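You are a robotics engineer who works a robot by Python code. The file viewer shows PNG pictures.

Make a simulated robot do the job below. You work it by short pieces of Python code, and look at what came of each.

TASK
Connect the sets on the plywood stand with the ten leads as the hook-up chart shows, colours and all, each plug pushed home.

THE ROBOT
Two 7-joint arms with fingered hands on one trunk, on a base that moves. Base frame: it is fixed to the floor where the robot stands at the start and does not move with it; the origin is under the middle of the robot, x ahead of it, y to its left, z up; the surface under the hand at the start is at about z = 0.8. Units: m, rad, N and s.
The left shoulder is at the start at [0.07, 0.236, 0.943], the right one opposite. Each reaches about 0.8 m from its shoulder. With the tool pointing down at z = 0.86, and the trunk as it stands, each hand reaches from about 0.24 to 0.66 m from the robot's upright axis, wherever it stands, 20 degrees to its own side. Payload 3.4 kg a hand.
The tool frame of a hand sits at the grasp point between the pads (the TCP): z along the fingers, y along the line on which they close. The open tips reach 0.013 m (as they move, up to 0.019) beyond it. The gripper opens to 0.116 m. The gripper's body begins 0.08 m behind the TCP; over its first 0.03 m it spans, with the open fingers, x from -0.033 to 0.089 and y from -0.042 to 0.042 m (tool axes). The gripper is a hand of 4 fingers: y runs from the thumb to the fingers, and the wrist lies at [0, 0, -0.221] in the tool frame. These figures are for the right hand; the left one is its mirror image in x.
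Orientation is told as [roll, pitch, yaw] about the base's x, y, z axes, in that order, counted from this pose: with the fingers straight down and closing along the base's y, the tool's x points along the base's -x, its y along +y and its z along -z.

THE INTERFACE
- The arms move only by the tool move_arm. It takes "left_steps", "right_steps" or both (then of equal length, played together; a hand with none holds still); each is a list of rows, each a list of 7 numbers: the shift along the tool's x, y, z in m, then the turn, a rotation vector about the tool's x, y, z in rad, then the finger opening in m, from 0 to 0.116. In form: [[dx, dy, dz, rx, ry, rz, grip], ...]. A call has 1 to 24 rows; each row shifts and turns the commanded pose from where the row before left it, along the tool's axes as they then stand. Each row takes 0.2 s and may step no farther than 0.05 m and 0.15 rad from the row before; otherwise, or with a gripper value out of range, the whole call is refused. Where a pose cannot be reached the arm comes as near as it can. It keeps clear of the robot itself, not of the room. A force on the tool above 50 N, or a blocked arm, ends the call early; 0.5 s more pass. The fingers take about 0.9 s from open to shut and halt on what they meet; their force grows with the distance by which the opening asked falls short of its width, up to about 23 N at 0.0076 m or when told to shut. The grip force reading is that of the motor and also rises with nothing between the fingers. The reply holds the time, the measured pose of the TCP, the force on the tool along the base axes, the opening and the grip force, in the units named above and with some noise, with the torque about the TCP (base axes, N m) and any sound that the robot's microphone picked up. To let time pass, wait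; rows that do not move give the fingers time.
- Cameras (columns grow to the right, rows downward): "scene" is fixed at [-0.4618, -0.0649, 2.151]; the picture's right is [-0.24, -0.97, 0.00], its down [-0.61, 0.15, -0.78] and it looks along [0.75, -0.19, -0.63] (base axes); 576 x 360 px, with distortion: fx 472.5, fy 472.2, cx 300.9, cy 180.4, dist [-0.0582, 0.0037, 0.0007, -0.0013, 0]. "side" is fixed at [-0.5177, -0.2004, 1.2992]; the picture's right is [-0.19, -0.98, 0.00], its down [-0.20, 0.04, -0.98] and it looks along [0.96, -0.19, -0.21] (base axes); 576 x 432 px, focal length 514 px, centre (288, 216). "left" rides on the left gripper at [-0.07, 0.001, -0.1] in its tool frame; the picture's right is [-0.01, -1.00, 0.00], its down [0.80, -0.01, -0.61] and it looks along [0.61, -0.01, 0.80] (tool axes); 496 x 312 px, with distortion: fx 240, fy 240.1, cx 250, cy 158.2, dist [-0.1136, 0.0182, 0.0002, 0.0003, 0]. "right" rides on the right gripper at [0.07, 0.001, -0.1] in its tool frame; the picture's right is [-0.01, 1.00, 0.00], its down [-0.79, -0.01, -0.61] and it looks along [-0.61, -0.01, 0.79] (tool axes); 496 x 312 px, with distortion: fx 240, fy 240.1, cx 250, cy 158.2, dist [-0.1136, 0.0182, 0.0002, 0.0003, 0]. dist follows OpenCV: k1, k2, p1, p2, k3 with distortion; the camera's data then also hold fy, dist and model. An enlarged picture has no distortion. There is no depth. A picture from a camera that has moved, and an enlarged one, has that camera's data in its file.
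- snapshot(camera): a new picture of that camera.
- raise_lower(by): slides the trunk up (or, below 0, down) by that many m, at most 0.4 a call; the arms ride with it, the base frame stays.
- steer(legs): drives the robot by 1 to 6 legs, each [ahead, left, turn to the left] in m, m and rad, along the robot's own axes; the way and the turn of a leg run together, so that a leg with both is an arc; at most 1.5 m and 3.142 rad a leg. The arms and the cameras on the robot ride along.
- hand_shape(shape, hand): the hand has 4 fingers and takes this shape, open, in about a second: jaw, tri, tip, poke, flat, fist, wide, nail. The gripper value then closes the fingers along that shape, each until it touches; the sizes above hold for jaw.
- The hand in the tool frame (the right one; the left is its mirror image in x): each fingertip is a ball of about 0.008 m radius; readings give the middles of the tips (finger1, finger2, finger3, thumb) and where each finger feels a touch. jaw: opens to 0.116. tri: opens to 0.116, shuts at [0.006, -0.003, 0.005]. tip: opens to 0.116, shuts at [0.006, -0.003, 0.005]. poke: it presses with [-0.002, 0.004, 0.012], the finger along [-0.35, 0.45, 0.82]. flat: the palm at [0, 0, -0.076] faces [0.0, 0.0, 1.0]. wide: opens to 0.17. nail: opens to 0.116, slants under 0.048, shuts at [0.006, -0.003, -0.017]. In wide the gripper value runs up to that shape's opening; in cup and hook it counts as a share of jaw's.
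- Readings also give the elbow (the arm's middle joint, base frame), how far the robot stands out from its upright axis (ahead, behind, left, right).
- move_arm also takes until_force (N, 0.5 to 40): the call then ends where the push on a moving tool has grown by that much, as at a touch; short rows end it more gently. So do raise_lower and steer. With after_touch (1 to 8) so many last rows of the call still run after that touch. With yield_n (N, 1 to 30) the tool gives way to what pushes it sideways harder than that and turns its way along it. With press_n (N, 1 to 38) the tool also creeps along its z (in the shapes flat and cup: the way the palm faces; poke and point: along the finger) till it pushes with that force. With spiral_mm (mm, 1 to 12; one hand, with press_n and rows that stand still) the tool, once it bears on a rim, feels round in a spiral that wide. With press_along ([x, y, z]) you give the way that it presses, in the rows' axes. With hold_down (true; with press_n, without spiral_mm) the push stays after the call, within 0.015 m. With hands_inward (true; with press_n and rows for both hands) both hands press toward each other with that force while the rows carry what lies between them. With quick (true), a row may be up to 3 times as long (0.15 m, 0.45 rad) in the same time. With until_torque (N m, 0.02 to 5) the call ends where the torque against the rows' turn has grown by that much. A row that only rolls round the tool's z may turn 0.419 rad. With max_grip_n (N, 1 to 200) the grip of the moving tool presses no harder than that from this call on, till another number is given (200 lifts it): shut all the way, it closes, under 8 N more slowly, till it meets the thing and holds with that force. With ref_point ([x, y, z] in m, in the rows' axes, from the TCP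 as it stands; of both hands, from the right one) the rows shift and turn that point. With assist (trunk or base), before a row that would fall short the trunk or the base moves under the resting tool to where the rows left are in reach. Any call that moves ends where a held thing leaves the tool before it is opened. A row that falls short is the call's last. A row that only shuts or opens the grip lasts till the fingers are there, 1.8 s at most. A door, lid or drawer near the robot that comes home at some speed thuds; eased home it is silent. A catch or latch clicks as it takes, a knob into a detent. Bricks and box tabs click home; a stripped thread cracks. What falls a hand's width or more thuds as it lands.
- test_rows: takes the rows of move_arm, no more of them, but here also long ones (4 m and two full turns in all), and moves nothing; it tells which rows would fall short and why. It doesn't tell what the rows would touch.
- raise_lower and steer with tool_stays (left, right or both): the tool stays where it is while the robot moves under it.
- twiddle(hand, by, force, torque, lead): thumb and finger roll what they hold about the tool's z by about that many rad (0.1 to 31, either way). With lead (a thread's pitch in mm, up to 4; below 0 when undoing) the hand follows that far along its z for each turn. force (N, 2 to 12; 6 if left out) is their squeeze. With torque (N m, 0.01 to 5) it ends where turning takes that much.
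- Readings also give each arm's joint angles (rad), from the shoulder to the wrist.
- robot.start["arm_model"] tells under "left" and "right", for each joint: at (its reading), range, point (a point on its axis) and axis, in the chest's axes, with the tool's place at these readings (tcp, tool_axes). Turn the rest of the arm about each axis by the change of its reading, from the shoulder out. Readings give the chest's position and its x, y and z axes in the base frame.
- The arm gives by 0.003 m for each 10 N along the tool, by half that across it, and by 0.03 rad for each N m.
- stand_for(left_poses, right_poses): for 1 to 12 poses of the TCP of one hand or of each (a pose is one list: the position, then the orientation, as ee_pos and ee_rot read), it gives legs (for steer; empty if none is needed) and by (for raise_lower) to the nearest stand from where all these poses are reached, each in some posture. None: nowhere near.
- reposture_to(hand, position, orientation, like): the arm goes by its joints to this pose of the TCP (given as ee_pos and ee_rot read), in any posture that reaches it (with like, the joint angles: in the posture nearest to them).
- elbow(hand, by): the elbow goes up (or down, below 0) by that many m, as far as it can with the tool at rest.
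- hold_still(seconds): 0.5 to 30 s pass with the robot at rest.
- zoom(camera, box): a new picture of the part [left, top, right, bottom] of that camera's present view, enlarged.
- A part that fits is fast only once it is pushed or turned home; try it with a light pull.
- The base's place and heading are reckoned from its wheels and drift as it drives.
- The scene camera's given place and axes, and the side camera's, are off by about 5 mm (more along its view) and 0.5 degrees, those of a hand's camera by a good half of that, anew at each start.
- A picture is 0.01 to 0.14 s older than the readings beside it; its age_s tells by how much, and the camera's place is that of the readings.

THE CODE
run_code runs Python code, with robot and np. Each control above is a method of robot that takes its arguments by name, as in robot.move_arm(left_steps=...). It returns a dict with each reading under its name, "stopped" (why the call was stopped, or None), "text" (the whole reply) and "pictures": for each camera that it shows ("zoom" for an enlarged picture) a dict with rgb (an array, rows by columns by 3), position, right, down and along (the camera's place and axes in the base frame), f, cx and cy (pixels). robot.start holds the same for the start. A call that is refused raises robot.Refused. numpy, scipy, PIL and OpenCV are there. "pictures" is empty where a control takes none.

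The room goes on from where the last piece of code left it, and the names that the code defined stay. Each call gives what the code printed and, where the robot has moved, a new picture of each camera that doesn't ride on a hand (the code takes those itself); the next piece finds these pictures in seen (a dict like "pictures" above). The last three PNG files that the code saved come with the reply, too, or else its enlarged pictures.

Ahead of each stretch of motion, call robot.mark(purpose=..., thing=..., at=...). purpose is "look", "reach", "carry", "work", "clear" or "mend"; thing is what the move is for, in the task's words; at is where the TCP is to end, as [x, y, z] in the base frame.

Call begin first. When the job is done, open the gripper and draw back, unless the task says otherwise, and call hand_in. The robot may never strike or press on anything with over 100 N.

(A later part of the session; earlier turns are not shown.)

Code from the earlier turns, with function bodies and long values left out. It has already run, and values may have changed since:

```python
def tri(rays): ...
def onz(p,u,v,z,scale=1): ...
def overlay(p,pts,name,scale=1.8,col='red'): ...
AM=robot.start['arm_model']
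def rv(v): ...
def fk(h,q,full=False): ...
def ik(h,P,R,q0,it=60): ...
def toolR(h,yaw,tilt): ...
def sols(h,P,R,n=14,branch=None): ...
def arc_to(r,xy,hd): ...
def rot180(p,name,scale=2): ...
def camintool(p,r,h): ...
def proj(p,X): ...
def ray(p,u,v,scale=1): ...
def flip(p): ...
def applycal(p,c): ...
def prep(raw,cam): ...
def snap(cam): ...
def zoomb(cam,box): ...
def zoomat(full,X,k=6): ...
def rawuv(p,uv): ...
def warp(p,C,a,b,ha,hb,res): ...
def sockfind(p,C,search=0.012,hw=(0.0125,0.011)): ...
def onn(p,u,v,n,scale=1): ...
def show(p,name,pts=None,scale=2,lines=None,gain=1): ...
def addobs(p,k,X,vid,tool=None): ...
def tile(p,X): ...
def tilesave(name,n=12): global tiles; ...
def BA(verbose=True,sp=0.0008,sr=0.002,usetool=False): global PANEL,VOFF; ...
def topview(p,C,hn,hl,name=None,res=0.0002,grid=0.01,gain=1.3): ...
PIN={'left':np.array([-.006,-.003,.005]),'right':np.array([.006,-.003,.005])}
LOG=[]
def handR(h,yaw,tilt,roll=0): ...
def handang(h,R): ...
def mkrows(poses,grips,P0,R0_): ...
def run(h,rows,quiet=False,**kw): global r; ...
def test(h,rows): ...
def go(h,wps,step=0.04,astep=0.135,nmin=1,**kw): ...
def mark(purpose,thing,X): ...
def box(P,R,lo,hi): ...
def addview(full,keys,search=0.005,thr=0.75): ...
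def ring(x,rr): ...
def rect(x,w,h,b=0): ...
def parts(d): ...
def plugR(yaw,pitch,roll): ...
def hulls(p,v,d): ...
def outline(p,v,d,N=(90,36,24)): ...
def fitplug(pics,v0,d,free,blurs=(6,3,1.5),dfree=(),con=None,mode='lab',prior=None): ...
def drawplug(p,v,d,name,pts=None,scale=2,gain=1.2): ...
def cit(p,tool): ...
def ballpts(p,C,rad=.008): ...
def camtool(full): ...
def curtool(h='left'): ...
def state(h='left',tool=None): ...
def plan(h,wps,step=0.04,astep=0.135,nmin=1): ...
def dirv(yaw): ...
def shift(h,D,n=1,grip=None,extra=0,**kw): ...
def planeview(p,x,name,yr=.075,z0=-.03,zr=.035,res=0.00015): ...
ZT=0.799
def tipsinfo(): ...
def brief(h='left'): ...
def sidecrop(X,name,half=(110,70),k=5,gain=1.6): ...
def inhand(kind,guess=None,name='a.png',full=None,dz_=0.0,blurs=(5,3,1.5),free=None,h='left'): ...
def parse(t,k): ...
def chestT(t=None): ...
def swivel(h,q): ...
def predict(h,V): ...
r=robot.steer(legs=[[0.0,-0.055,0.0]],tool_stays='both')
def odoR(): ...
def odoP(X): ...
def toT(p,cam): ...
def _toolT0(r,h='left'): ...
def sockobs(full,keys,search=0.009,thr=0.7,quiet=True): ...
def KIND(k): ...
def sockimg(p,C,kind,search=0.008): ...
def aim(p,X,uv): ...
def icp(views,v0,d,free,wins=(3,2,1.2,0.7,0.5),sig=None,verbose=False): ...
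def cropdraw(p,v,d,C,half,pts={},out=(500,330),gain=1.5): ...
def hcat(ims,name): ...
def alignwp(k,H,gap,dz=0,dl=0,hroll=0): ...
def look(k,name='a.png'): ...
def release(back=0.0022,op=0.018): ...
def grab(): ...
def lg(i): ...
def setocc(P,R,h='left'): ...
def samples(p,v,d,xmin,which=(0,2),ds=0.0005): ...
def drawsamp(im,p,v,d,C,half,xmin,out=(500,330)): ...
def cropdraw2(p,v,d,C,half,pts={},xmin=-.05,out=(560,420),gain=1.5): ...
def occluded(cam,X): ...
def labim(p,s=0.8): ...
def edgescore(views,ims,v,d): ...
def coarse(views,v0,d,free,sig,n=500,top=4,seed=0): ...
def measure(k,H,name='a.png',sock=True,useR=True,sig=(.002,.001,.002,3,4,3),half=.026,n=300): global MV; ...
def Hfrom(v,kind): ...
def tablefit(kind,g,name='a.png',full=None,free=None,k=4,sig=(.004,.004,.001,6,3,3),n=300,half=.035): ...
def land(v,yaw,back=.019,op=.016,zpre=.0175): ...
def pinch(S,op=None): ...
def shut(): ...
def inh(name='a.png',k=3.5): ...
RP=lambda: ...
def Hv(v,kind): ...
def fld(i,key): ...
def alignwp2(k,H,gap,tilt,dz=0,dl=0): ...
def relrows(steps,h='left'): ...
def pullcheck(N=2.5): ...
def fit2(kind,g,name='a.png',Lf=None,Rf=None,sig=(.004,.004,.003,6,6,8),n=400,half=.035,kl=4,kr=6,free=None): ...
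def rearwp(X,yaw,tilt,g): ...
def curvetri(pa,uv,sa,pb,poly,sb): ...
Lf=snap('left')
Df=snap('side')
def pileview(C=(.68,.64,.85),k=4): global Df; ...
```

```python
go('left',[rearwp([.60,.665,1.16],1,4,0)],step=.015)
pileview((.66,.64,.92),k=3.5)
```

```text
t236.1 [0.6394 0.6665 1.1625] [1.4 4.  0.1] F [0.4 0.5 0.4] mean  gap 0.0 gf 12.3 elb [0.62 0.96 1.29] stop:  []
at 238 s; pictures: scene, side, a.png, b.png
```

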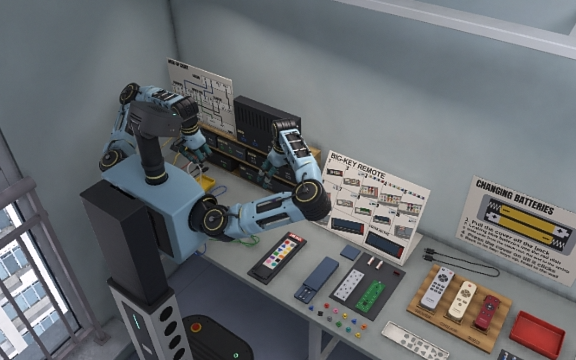

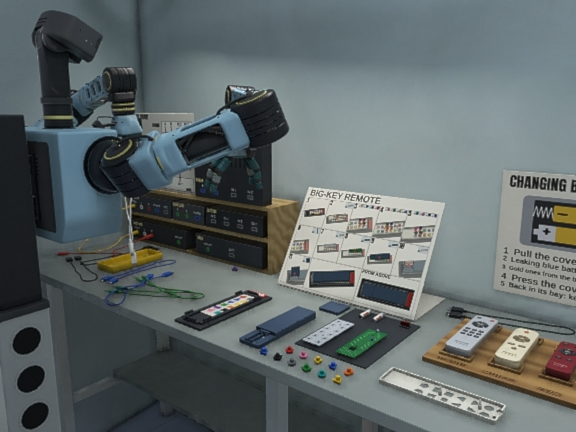

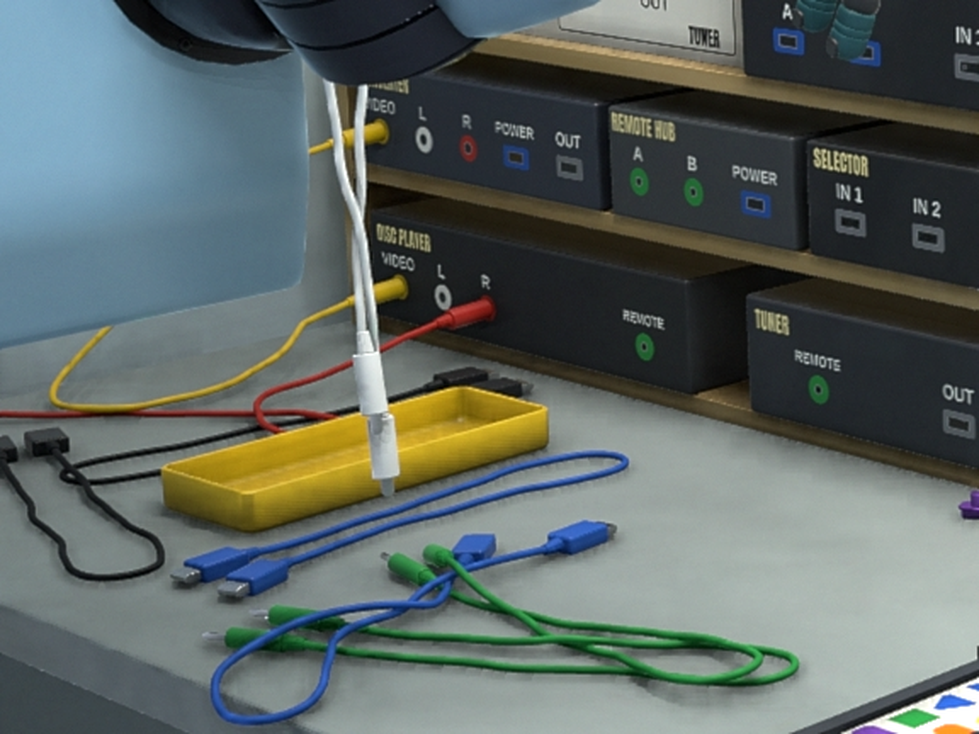

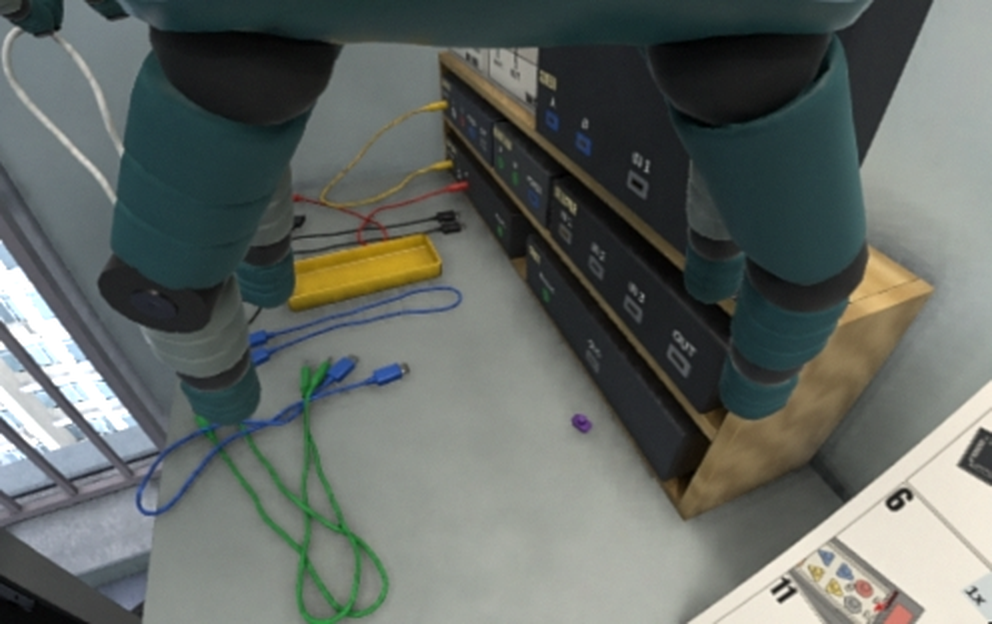

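```python
Lf=snap('left');show(Lf,'a.png',scale=2,gain=1.3)
dz=zoomat(Df,np.array([.66,.64,.92]),3.5)
Sf=snap('scene');ps=zoomat(Sf,np.array([.62,.67,.92]),5);show(ps,'b.png',scale=1.7,gain=1.3)
print(RP())
```

```text
[0.6013 0.6655 1.1587]
at 238 s; pictures: a.png, b.png
```

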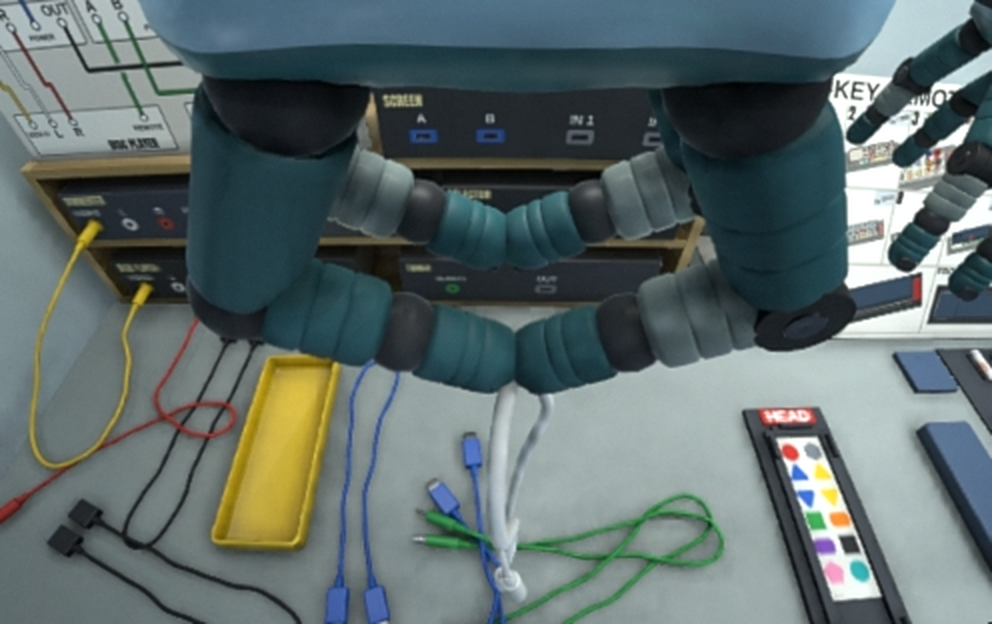

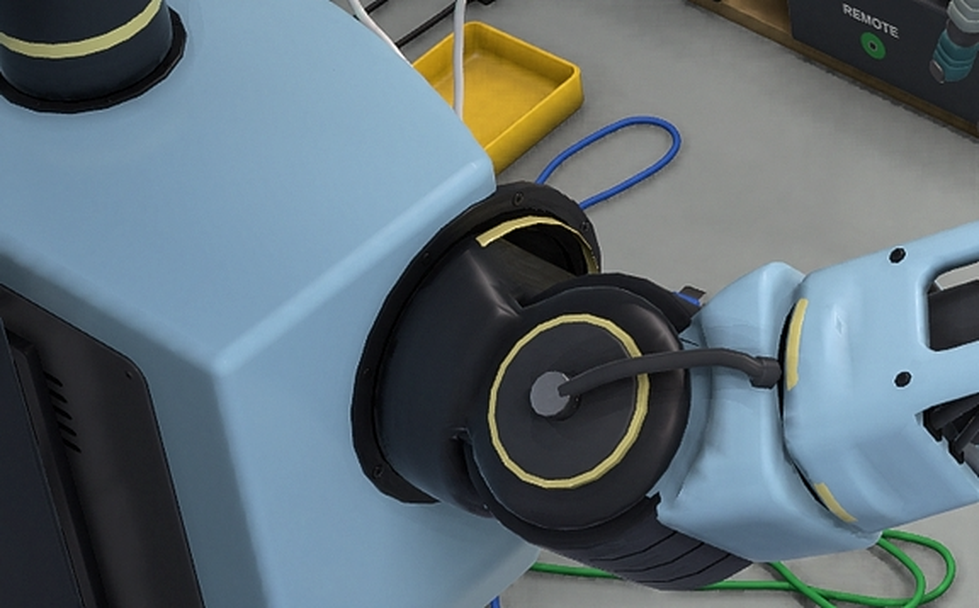

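```python
pz=zoomat(Lf,np.array([.605,.665,.89]),6);show(pz,'a.png',scale=1.5,gain=1.3)
dz=zoomat(Df,np.array([.605,.665,.89]),6);show(dz,'b.png',scale=1.3,gain=1.3)
topview(Lf,[.70,.93,ZT+.002],.2,.27,'c.png',res=.0005,grid=.02)
```

```text
at 238 s; pictures: a.png, b.png, c.png
```

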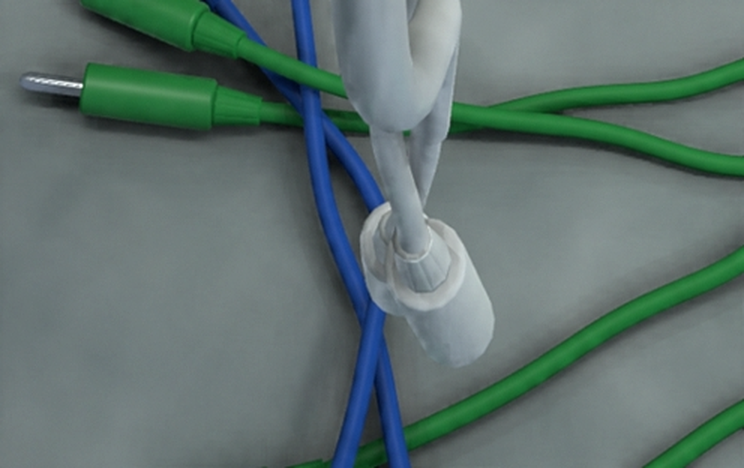

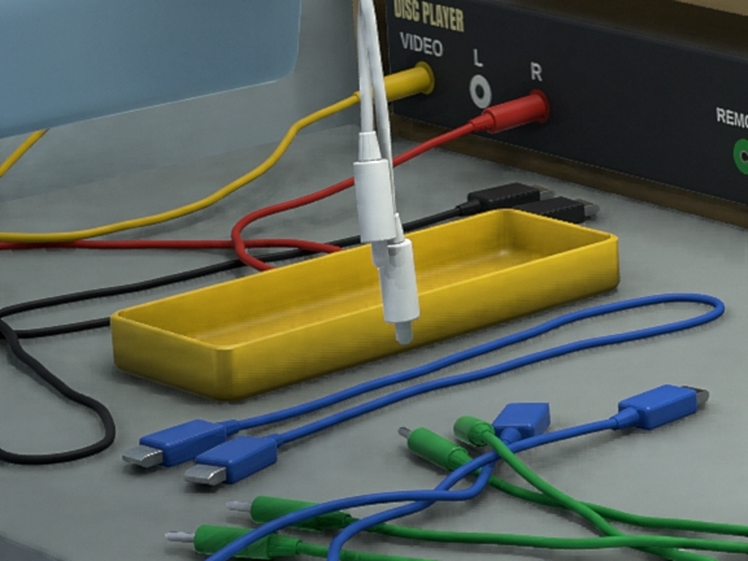

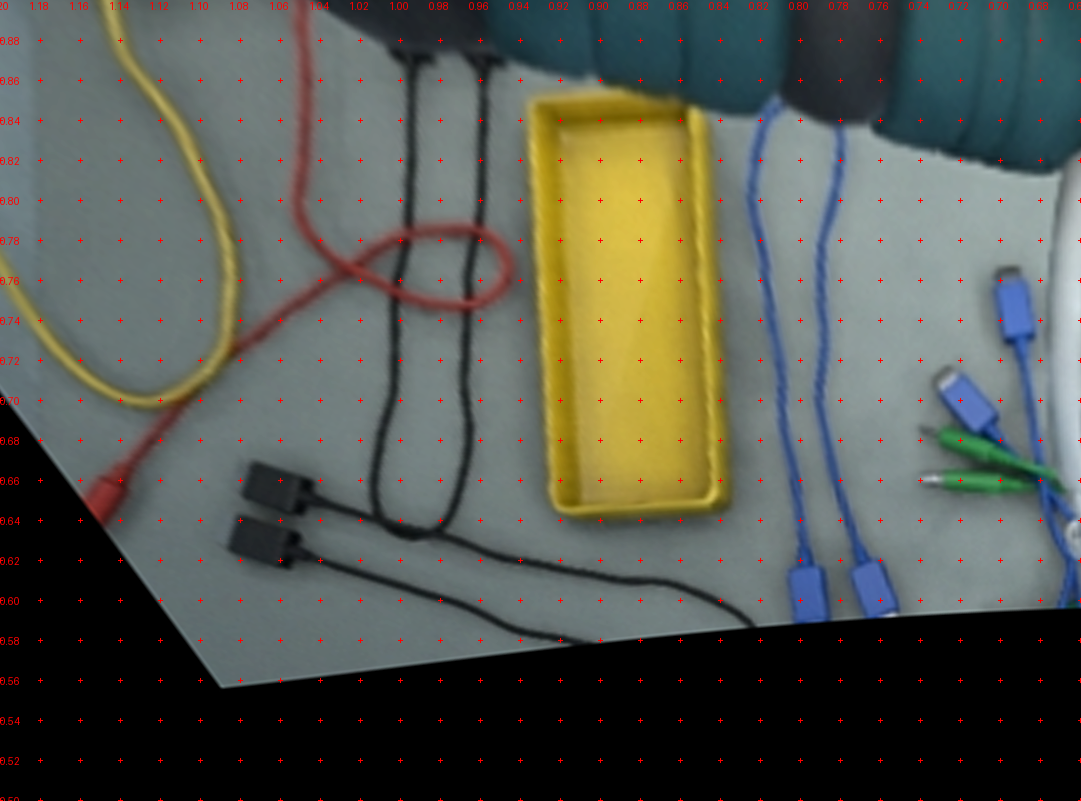

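```python
a1=tri([ray(pz,428,268,1.5),ray(dz,372,165,1.3)]);a2=tri([ray(pz,392,237,1.5),ray(dz,398,243,1.3)])
a3=tri([ray(pz,462,335,1.5),ray(dz,379,240,1.3)])
print(a1,a2,a3,a1[0]-RP(),a2[0]-RP())
```

```text
(array([0.6026, 0.6576, 0.9348]), [0.00020442871565449757, 0.00020442871565458005]) (array([0.6133, 0.6621, 0.9035]), [0.0006528936218848396, 0.000652893621884949]) (array([0.5992, 0.6515, 0.9096]), [0.0005022104071516157, 0.0005022104071515974]) [ 0.0012 -0.0079 -0.2239] [ 0.0119 -0.0034 -0.2553]
at 238 s; pictures: none, as the robot has not moved
```

```python
wA=[rearwp([.59,.90,1.16],1,2,0),rearwp([.579,1.09,1.135],0,0,0),rearwp([.578,1.105,1.10],0,0,0)]
wB=[rearwp([.576,1.104,1.084],0,0,0),rearwp([.556,1.092,1.053],0,0,0),rearwp([.56,1.04,1.018],0,0,0),rearwp([.567,.985,.962],0,0,0),rearwp([.572,.93,.897],0,0,0),rearwp([.575,.875,.835],0,0,0)]
rows,V=plan('left',wA+wB,step=.04);print(len(rows),test('left',rows)[:300]);print(np.round(np.c_[V[:,:3],predict('left',V)][::2],2))
```

```text
22 left hand would fall short: row 7, 8, 9, 10, 11, 12, 14, 15, 16, 17, 18, 19, 20, 21, 22 (row 7: joint 1, 6 at its end (1 is at the shoulder); short by 0.026 m and 0.0 rad; the last pose is in reach with the trunk moved by 0.05 m; with assist the robot looks for a place from which the rows are in rea
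[[ 0.64  0.69  1.16  0.62  0.98  1.28  0.    2.    0.65 -1.25  2.23  2.14 -1.79  0.13]
 [ 0.63  0.77  1.16  0.57  1.05  1.25  0.    1.95  0.98 -1.17  2.35  2.19 -1.88 -0.05]
 [ 0.63  0.84  1.16  0.49  1.09  1.23  0.    2.05  1.32 -1.27  2.39  2.21 -1.96 -0.36]
 [ 0.63  0.92  1.16  0.43  1.1   1.21  0.03  2.63  1.53 -1.87  2.38  2.14 -1.98 -0.61]
 [ 0.62  1.    1.16  0.34  1.09  1.24  0.    1.17  1.95 -0.59  2.21  2.07 -1.93 -1.16]
 [ 0.62  1.08  1.14  0.31  1.08  1.24  0.    1.19  2.06 -0.77  2.04  1.95 -1.89 -1.47]
 [ 0.61  1.1   1.07  0.29  1.07  1.24  0.    1.21  2.16 -1.04  2.1   1.86 -1.67 -1.59]
 [ 0.6   1.05  1.02  0.27  1.06  1.24  0.    1.22  2.23 -1.17  2.34  1.81 -1.51 -1.44]
 [ 0.6   0.99  0.97  0.31  1.08  1.26  0.01  0.98  2.12 -1.15  2.44  1.72 -1.3  -1.23]
 [ 0.61  0.94  0.91  0.41  1.09  1.28  0.03  0.22  2.02 -0.69  2.44  1.6  -0.97 -0.95]
 [ 0.61  0.89  0.85  0.45  1.1   1.2   0.02 -0.6   1.73 -0.02  2.44  1.2  -1.08 -0.59]]
at 238 s; pictures: scene, side
```

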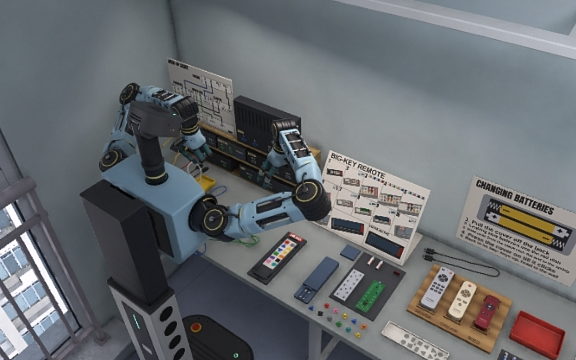

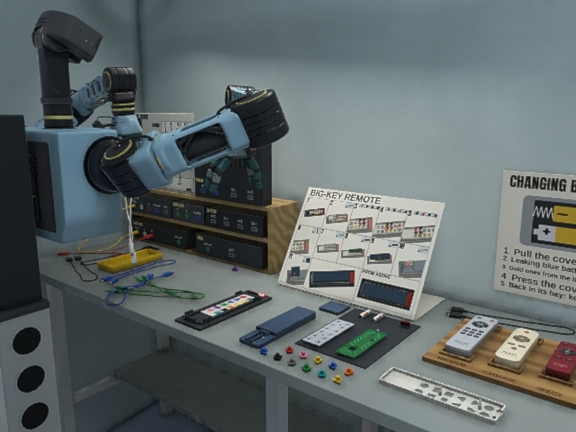

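```python
def chk(wps,step=.04,every=2,h='left',astep=.135):
    rows,V=plan(h,wps,step=step,astep=astep);print(len(rows),test(h,rows)[:330]);print(np.round(np.c_[V[:,:3],predict(h,V)][::every],2))
wA=[rearwp([.68,.80,1.16],1,0,0),rearwp([.675,.99,1.15],0,-6,0),rearwp([.60,1.09,1.13],0,-10,0),rearwp([.578,1.105,1.10],0,-12,0)]
wB=[rearwp([.576,1.104,1.084],0,-12,0),rearwp([.556,1.092,1.053],0,-14,0),rearwp([.562,1.04,1.018],0,-18,0),rearwp([.572,.985,.962],0,-22,0),rearwp([.58,.93,.897],0,-22,0),rearwp([.585,.88,.845],0,-20,0)]
chk(wA+wB,step=.045)
```

```text
21 left hand would fall short: row 9, 10, 11, 12 (row 9: joint 1, 3, 6 at its end (1 is at the shoulder); short by 0.01 m and 0.0 rad; another posture of the arm reaches the last pose; with assist the robot looks for a place from which the rows are in reach)
left fingertips at the last pose, as now bent (base frame): [[1.046, 0.126
[[ 0.65  0.68  1.16  0.62  0.98  1.28  0.    1.98  0.63 -1.27  2.18  2.11 -1.8   0.09]
 [ 0.71  0.75  1.16  0.59  1.02  1.25  0.    1.9   0.85 -1.28  2.1   2.03 -1.9  -0.21]
 [ 0.72  0.84  1.16  0.54  1.07  1.24  0.    1.96  1.11 -1.37  2.07  2.03 -1.96 -0.51]
 [ 0.72  0.93  1.15  0.48  1.09  1.24  0.    2.37  1.31 -1.86  2.    2.01 -1.97 -0.84]
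 [ 0.71  1.01  1.14  0.45  1.1   1.23  0.03  2.74  1.42 -2.29  1.9   1.9  -1.97 -1.1 ]
 [ 0.65  1.08  1.13  0.37  1.09  1.25  0.    0.77  1.9  -0.46  1.88  1.93 -1.97 -1.42]
 [ 0.61  1.1   1.07  0.33  1.08  1.27  0.    0.88  2.09 -0.83  2.    1.91 -1.76 -1.56]
 [ 0.6   1.04  1.01  0.34  1.08  1.26  0.    0.82  2.03 -0.9   2.2   1.88 -1.68 -1.34]
 [ 0.61  0.98  0.95  0.4   1.1   1.22  0.    0.69  1.78 -0.9   2.26  1.76 -1.65 -1.07]
 [ 0.62  0.93  0.88  0.44  1.1   1.16  0.    0.59  1.52 -0.96  2.26  1.55 -1.61 -0.85]
 [ 0.62  0.88  0.83  0.47  1.09  1.11  0.    0.54  1.32 -1.03  2.24  1.37 -1.58 -0.71]]
at 238 s; pictures: scene, side
```

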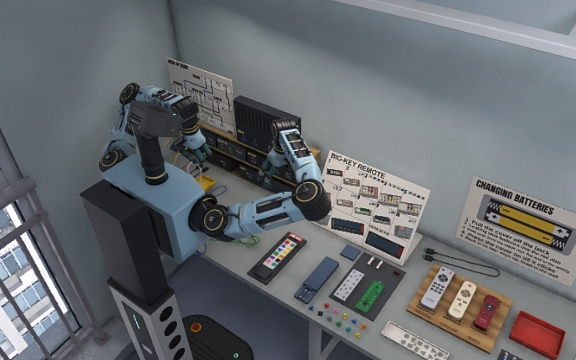

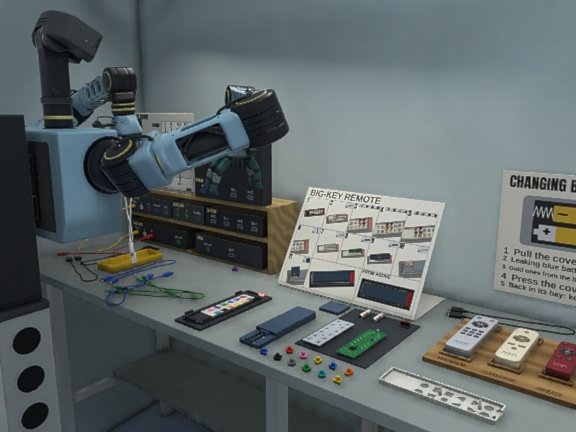

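```python
print(AM['left']['range'])
def predict(h,V,dc=(0,0,0),q0=None):
    c,Rc=chestT();c=c+np.array(dc);q=np.array(r[h+'_joint angles']) if q0 is None else np.array(q0);out=[]
    for v_ in V:
        R=handR(h,*v_[3:6]);P=v_[:3]-R@PIN[h];q,e=ik(h,Rc.T@(P-c),Rc.T@R,q);out.append(np.r_[c+Rc@fk(h,q,True)[2][3],e,q])
    return np.array(out)
rows,V=plan('left',wA+wB,step=.045)
far=np.array([[.80,1.07,.85,1,4,0,0],[.893,1.072,.84,1,4,0,0],[.893,1.082,.94,1,4,0,0],[.9,.74,1.035,1,4,0,0],[.905,.52,.94,1,4,0,0],[.905,.53,1.035,1,4,0,0],[.9,.62,.84,1,4,0,0]])
for dc in [(0,0,.05),(0,0,.09),(0,0,.13),(-.05,0,.05)]:
    Q=predict('left',V,dc);print(dc,'err',Q[:,3].max().round(3),'elb l',Q[:,1].max().round(2),'q1',Q[:,4].min().round(2),Q[:,4].max().round(2),'q4',Q[:,7].max().round(2),'q6',Q[:,9].min().round(2))
    F=predict('left',far,dc,q0=[1.5,1.3,-1.9,1.6,1.5,-1.1,-1.2]);print('   far err',F[:,3].round(3),'q4',F[:,7].round(2))
```

```text
[[-1.15192, 2.96706], [-0.40143, 2.56563], [-2.56563, 2.56563], [0.03491, 2.51327], [-2.86234, 2.86234], [-2.00713, 2.00713], [-3.00197, 3.00197]]
(0, 0, 0.05) err 0.035 elb l 1.11 q1 0.89 2.77 q4 2.29 q6 -1.97
   far err [0. 0. 0. 0. 0. 0. 0.] q4 [1.49 0.93 1.11 1.48 0.69 0.84 0.99]
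(0, 0, 0.09) err 0.0 elb l 1.11 q1 1.27 1.84 q4 2.35 q6 -1.95
   far err [0. 0. 0. 0. 0. 0. 0.] q4 [1.39 0.77 1.05 1.48 0.57 0.83 0.83]
(0, 0, 0.13) err 0.0 elb l 1.11 q1 1.21 1.76 q4 2.4 q6 -1.83
   far err [0.    0.    0.    0.    0.003 0.    0.   ] q4 [1.27 0.48 0.95 1.45 0.41 0.79 0.6 ]
(-0.05, 0, 0.05) err 0.0 elb l 1.11 q1 0.36 2.39 q4 2.13 q6 -1.98
   far err [0.    0.004 0.    0.    0.051 0.013 0.   ] q4 [1.25 0.26 0.66 1.17 0.67 0.4  0.33]
at 238 s; pictures: none, as the robot has not moved
```

```python
mark('carry','white lead, to the free front-left strip',wB[-1])
r=robot.raise_lower(by=0.09,tool_stays='both');LOG.append(r['text']);brief();print(chestT()[0],state('right'))
wA=[rearwp([.66,.80,1.16],1,0,0),rearwp([.65,.99,1.15],0,-6,0),rearwp([.595,1.09,1.13],0,-10,0),rearwp([.578,1.105,1.10],0,-12,0)]
chk(wA+wB,step=.045)
```

```text
t240.6 [0.6393 0.6663 1.1623] [1.4 4.  0.1] F [ 0.5  0.5 -0.2] mean  gap 0.0 gf 12.0 elb [0.64 0.97 1.35] stop:  []
[0.3507 0.5942 1.2687] (array([0.7756, 0.4482, 1.0973]), array([72.1367, 11.9749,  0.2242]))
20 every row is in reach
left fingertips at the last pose, as now bent (base frame): [[1.046, 0.127, 0.846], [1.07, 0.101, 0.833], [1.078, 0.108, 0.832], [1.055, 0.135, 0.846]]
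[[ 0.65  0.69  1.16  0.63  0.99  1.34  0.    1.86  0.69 -1.44  2.37  1.89 -1.64  0.14]
 [ 0.69  0.77  1.16  0.58  1.05  1.31  0.    1.8   1.   -1.44  2.33  1.87 -1.71 -0.21]
 [ 0.7   0.85  1.16  0.5   1.09  1.29  0.    1.78  1.31 -1.44  2.31  1.86 -1.79 -0.54]
 [ 0.69  0.94  1.15  0.44  1.11  1.28  0.    1.76  1.55 -1.45  2.22  1.81 -1.87 -0.88]
 [ 0.67  1.03  1.14  0.4   1.11  1.27  0.    1.74  1.72 -1.47  2.08  1.73 -1.93 -1.2 ]
 [ 0.62  1.1   1.11  0.34  1.1   1.26  0.    1.7   1.91 -1.51  2.02  1.63 -1.94 -1.47]
 [ 0.59  1.09  1.04  0.32  1.09  1.26  0.    1.61  1.99 -1.69  2.12  1.54 -1.76 -1.46]
 [ 0.6   1.01  0.98  0.38  1.1   1.26  0.    1.54  1.79 -1.85  2.19  1.53 -1.64 -1.18]
 [ 0.61  0.96  0.91  0.45  1.1   1.25  0.    1.44  1.52 -2.    2.15  1.48 -1.42 -0.96]
 [ 0.62  0.9   0.85  0.52  1.08  1.23  0.    1.32  1.23 -2.08  2.05  1.41 -1.2  -0.75]]
at 241 s; pictures: scene, side
```

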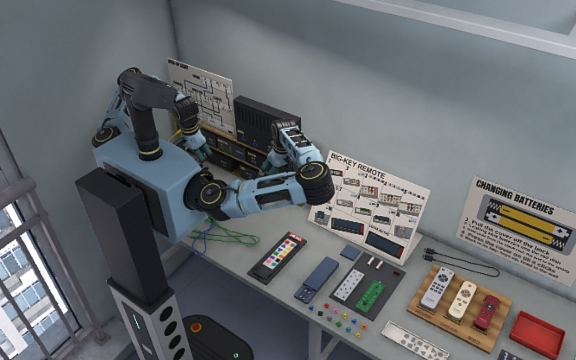

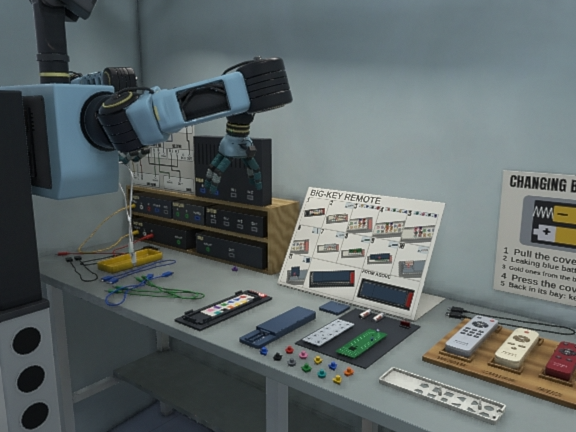

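```python
brief()
go('left',wA,step=.03);print(RP())
Df=snap('side');dz=zoomat(Df,np.array([.59,1.08,.85]),6);show(dz,'a.png',scale=1.6,gain=1.6)
Lf=snap('left');show(Lf,'b.png',scale=2,gain=1.4)
```

```text
t240.6 [0.6393 0.6663 1.1623] [1.4 4.  0.1] F [ 0.5  0.5 -0.2] mean  gap 0.0 gf 12.0 elb [0.64 0.97 1.35] stop:  []
t245.4 [0.6148 1.1043 1.0916] [  0.  -12.3   0.1] F [-0.  -0.5 -1.4] mean  gap 0.0 gf 11.9 elb [0.33 1.09 1.27] stop:  []
[0.577  1.1051 1.0996]
at 247 s; pictures: scene, side, a.png, b.png
```

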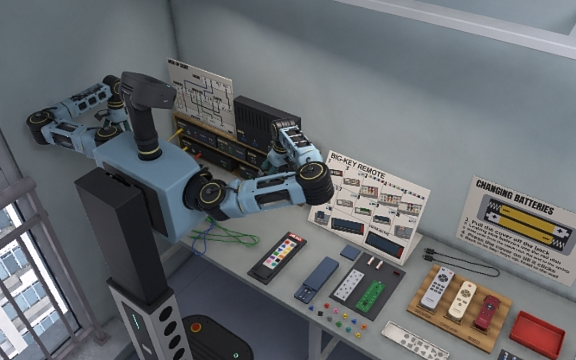

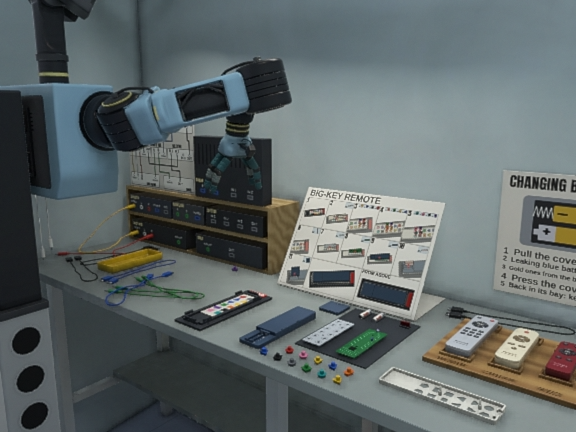

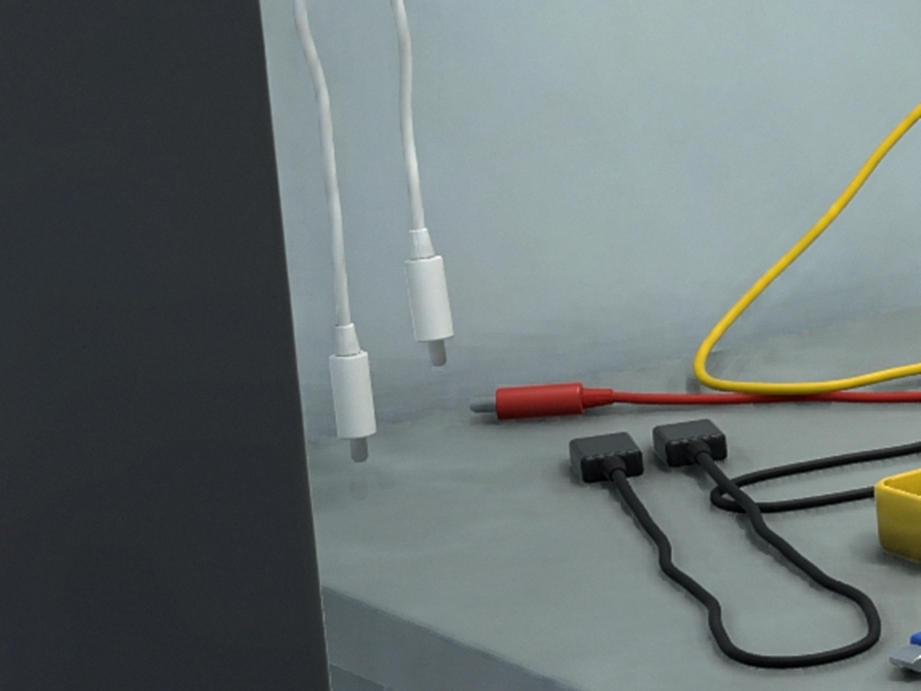

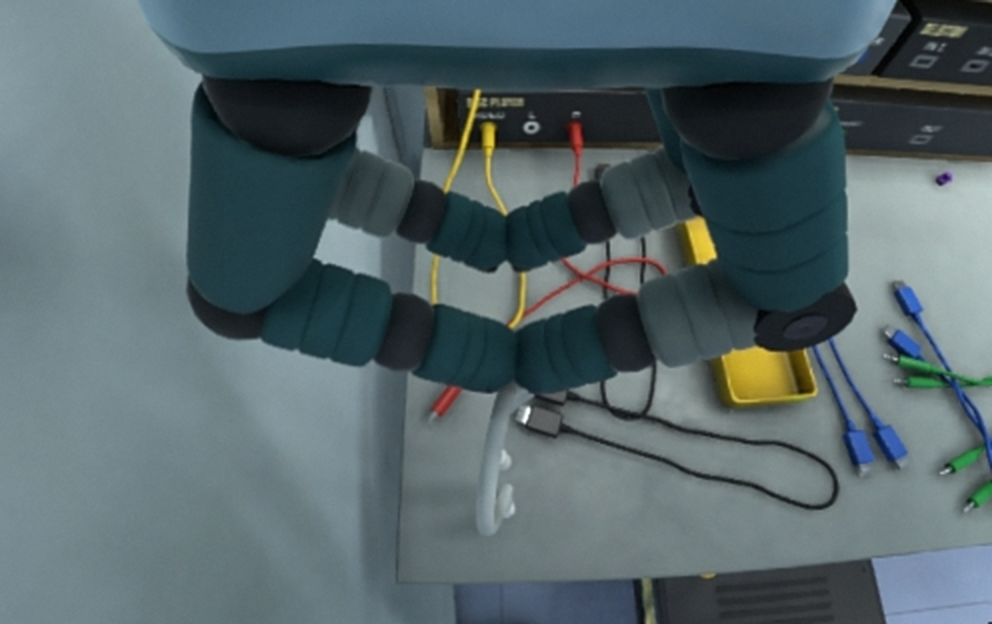

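```python
pz=zoomat(Lf,np.array([.575,1.10,.82]),6);show(pz,'a.png',scale=1.5,gain=1.6)
print(tri([ray(Lf,509,510,2),ray(dz,357,438,1.6)]),tri([ray(Lf,504,461,2),ray(dz,435,340,1.6)]))
print('table corner',onz(Lf,398,582,ZT,2),onz(Lf,640,577,ZT,2),'black tip',onz(Lf,520,415,ZT+.005,2))
```

```text
(array([0.5592, 1.0958, 0.82  ]), [0.00131700884555801, 0.0013170088455574896]) (array([0.5908, 1.1003, 0.8466]), [0.00093459714504444, 0.0009345971450444279])
table corner [0.5056 1.1785 0.799 ] [0.5096 0.9972 0.799 ] black tip [0.6329 1.0866 0.804 ]
at 247 s; pictures: a.png
```

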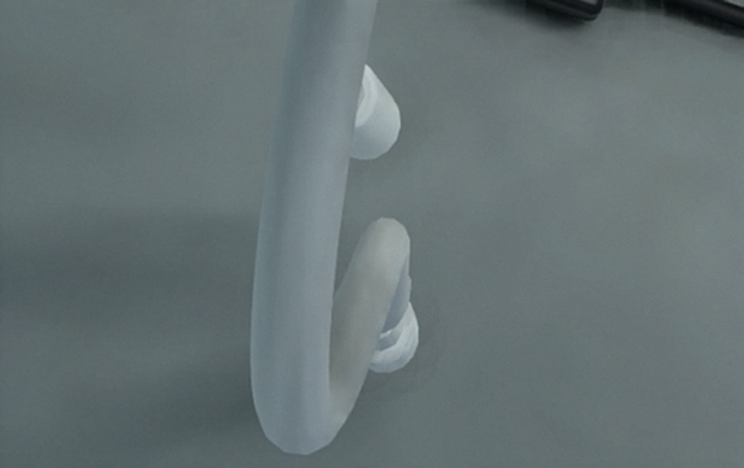

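```python
wB=[rearwp([.563,1.107,1.087],0,-12,0),rearwp([.577,1.088,1.058],0,-14,0),rearwp([.573,1.045,1.018],0,-18,0),rearwp([.572,.992,.962],0,-22,0),rearwp([.576,.94,.897],0,-22,0),rearwp([.58,.89,.845],0,-18,0)]
go('left',wB,step=.018);print(RP())
Df=snap('side');dz=zoomat(Df,np.array([.59,1.0,.82]),6);show(dz,'a.png',scale=1.6,gain=1.6)
Sf=snap('scene');Lf=snap('left');show(Lf,'b.png',scale=2,gain=1.4)
```

```text
t253.0 [0.6171 0.8898 0.8325] [ -0.3 -17.8  -0. ] F [-0.3 -0.2 -0.1] mean  gap 0.0 gf 11.5 elb [0.5  1.09 1.21] stop:  []
[0.5807 0.89   0.8432]
at 253 s; pictures: scene, side, a.png, b.png
```

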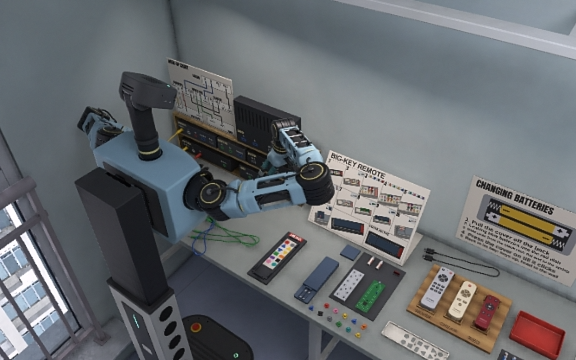

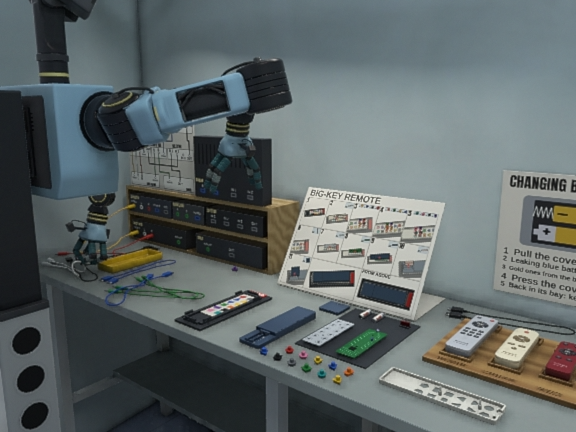

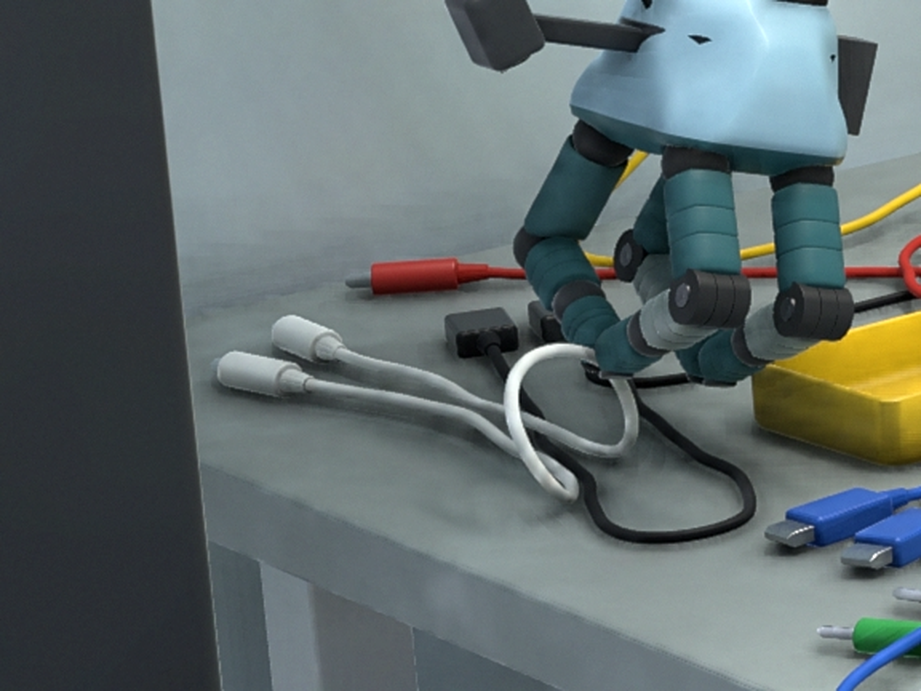

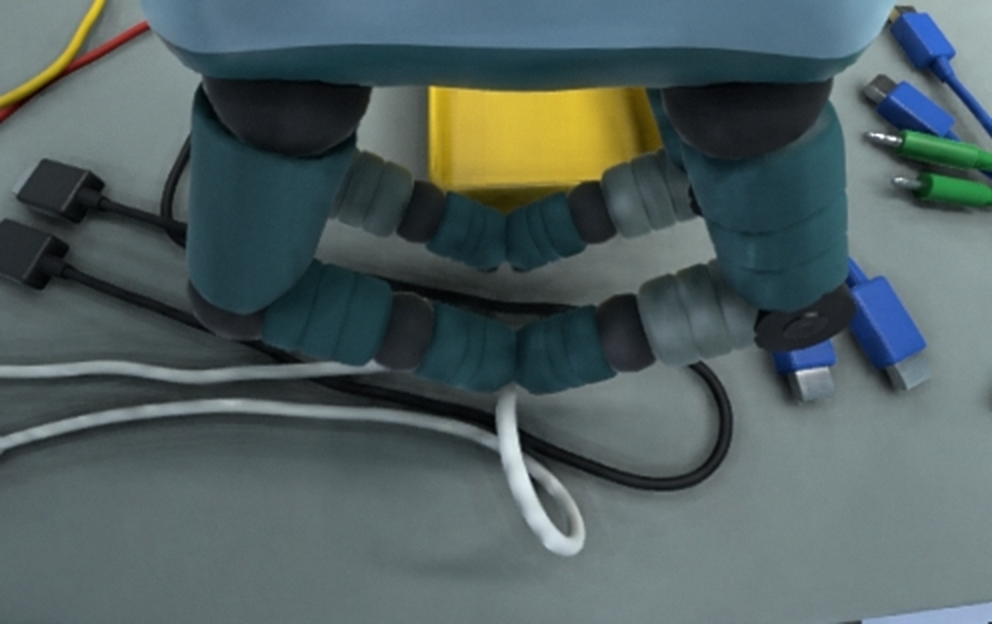

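```python
for a_,b_ in [((287,331),(325,345)),((232,370),(288,379))]:
    A=onz(dz,*a_,.805,1.6);B=onz(dz,*b_,.805,1.6);print(A,B,np.degrees(np.arctan2(*(A-B)[[1,0]])))
mark('clear','white lead',[.60,.93,.88])
shift('left',[0,-.004,0],n=1,grip=.022)
wps=[[.615,.91,.872,8,-14,0,.02],[.595,1.0,.885,60,-3,0,.016],[.58,1.06,.862,100,0,0,.014]]
chk(wps,step=.03)
```

```text
[0.5854 1.1116 0.805 ] [0.5859 1.0856 0.805 ] 91.05881070977972
[0.5523 1.0812 0.805 ] [0.5595 1.057  0.805 ] 106.62944530881809
t253.8 [0.617  0.8864 0.833 ] [ -0.3 -17.8  -0. ] F [-1.1  0.1  0.1] mean  gap 0.0203 gf 0.0 elb [0.51 1.09 1.21] stop:  []
15 every row is in reach
left fingertips at the last pose, as now bent (base frame): [[1.175, 0.21, 0.864], [1.199, 0.24, 0.864], [1.169, 0.264, 0.865], [1.145, 0.234, 0.864]]
[[ 0.62  0.89  0.85  0.5   1.09  1.22  0.    1.15  1.29 -1.91  2.11  1.29 -1.19 -0.68]
 [ 0.61  0.92  0.88  0.45  1.1   1.24  0.    1.18  1.5  -1.89  2.22  1.28 -1.15 -0.57]
 [ 0.61  0.95  0.88  0.41  1.11  1.26  0.    1.17  1.63 -1.89  2.25  1.24 -1.07 -0.4 ]
 [ 0.6   0.97  0.88  0.39  1.11  1.27  0.    1.17  1.72 -1.9   2.27  1.21 -1.01 -0.2 ]
 [ 0.6   1.    0.88  0.37  1.1   1.27  0.    1.17  1.78 -1.91  2.26  1.18 -0.97  0.01]
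 [ 0.59  1.02  0.88  0.37  1.1   1.27  0.    1.18  1.82 -1.93  2.23  1.17 -0.94  0.21]
 [ 0.58  1.04  0.87  0.36  1.1   1.27  0.    1.19  1.82 -1.96  2.16  1.17 -0.9   0.42]
 [ 0.58  1.06  0.86  0.37  1.1   1.27  0.    1.19  1.81 -1.99  2.1   1.19 -0.86  0.57]]
at 254 s; pictures: scene, side
```

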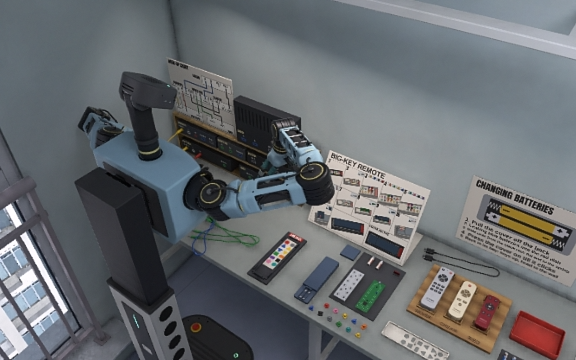

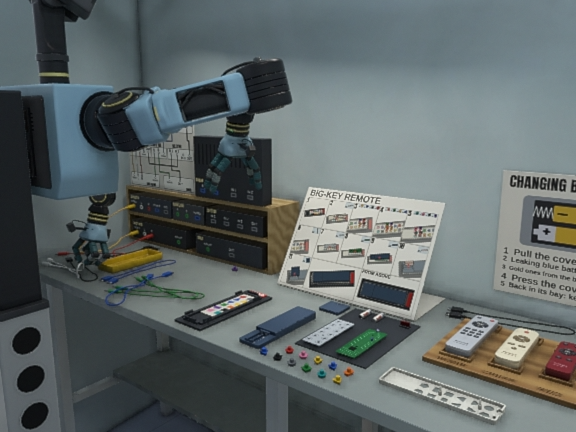

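```python
mark('reach','white lead, first plug',[.585,1.075,.81])
wps=[[.615,.91,.872,8,-14,0,.02],[.597,1.0,.885,55,-3,0,.016],[.585,1.07,.852,92,0,0,.014]]
go('left',wps,step=.03)
Lf=snap('left');show(Lf,'b.png',scale=2,gain=1.4)
topview(Lf,[.585,1.06,ZT+.004],.07,.09,'c.png',res=.00025)
```

```text
t258.1 [0.5858 1.0722 0.8523] [92.1 -0.1 -0. ] F [-0.6 -1.   0. ] mean  gap 0.0142 gf 0.0 elb [0.37 1.1  1.27] stop:  []
at 258 s; pictures: scene, side, b.png, c.png
```

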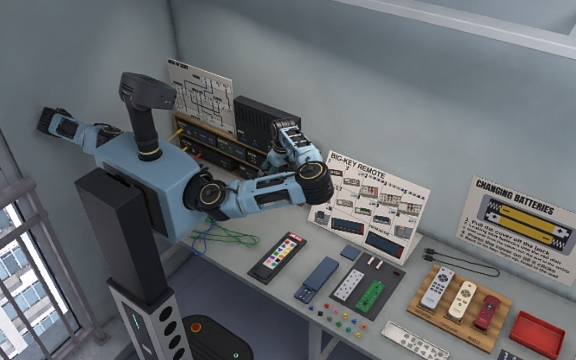

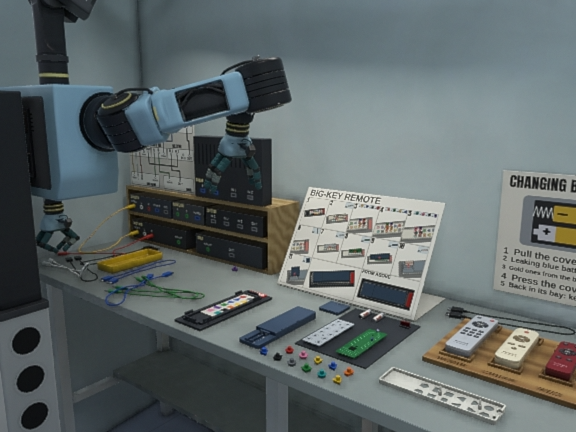

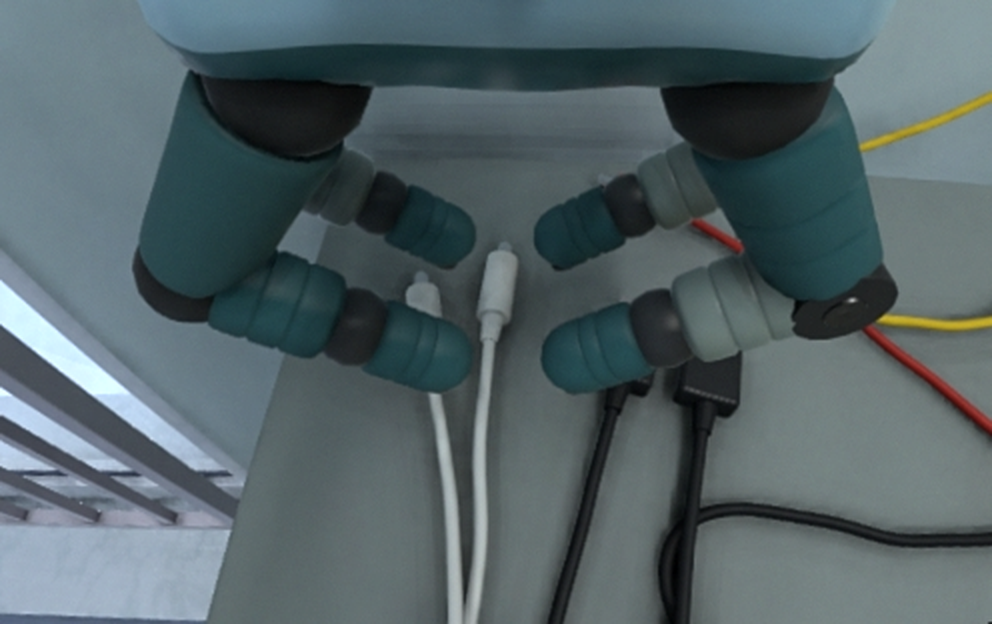

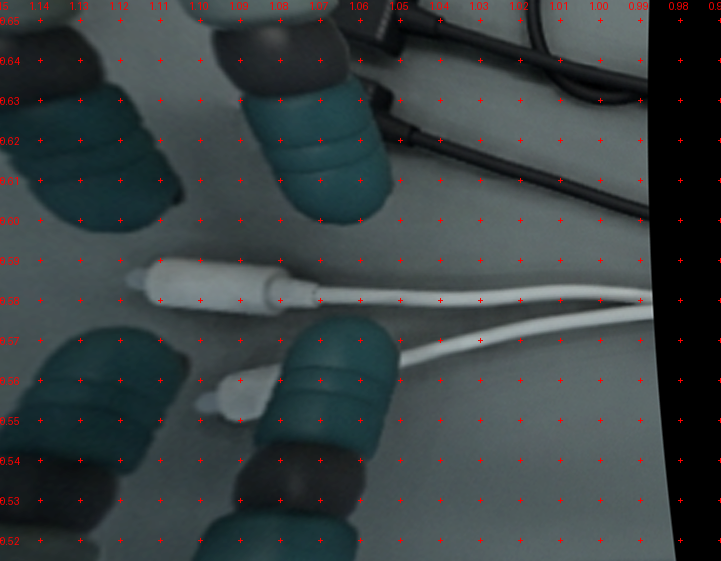

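```python
v=tablefit('rca',[.585,1.108,86],full=Lf,k=4,sig=(.002,.003,.001,4,3,3))
S=v[:3]-.0318*dirv(v[3])
go('left',[[S[0],S[1],ZT+.030,89,-2,0,.010],[S[0],S[1],ZT+.0185,89,-3,0,.009]],step=.012,astep=.06,max_grip_n=6)
pinch(S);tipsinfo();inh('b.png',2.2)
```

```text
on table [ 0.5846  1.1059  0.805  84.941   0.      0.    ] [(143, 0.11, 0.07)] 0.76
t259.3 [0.5816 1.0757 0.8186] [89.1 -2.9  0.1] F [ 0.6 -0.1 -0.8] mean  gap 0.0088 gf 0.0 elb [0.39 1.1  1.26] stop:  []
t260.7 [0.5809 1.0746 0.812 ] [89.1 -2.9  0.2] F [1.  0.5 2.1] mean  gap 0.0086 gf 0.0 elb [0.39 1.11 1.26] stop: stopped in row 5 (left hand): the force on the tool changed by as much as was asked; the c []
   tips [[-0.0187, 0.0127, -0.0175], [0.0187, 0.0125, -0.0166], [0.0192, -0.0118, -0.0182], [-0.0186, -0.0118, -0.0174]] touch [None, None, [0.0177, -0.0216, -0.0141], None]
at 261 s; pictures: scene, side, a.png, b.png
```

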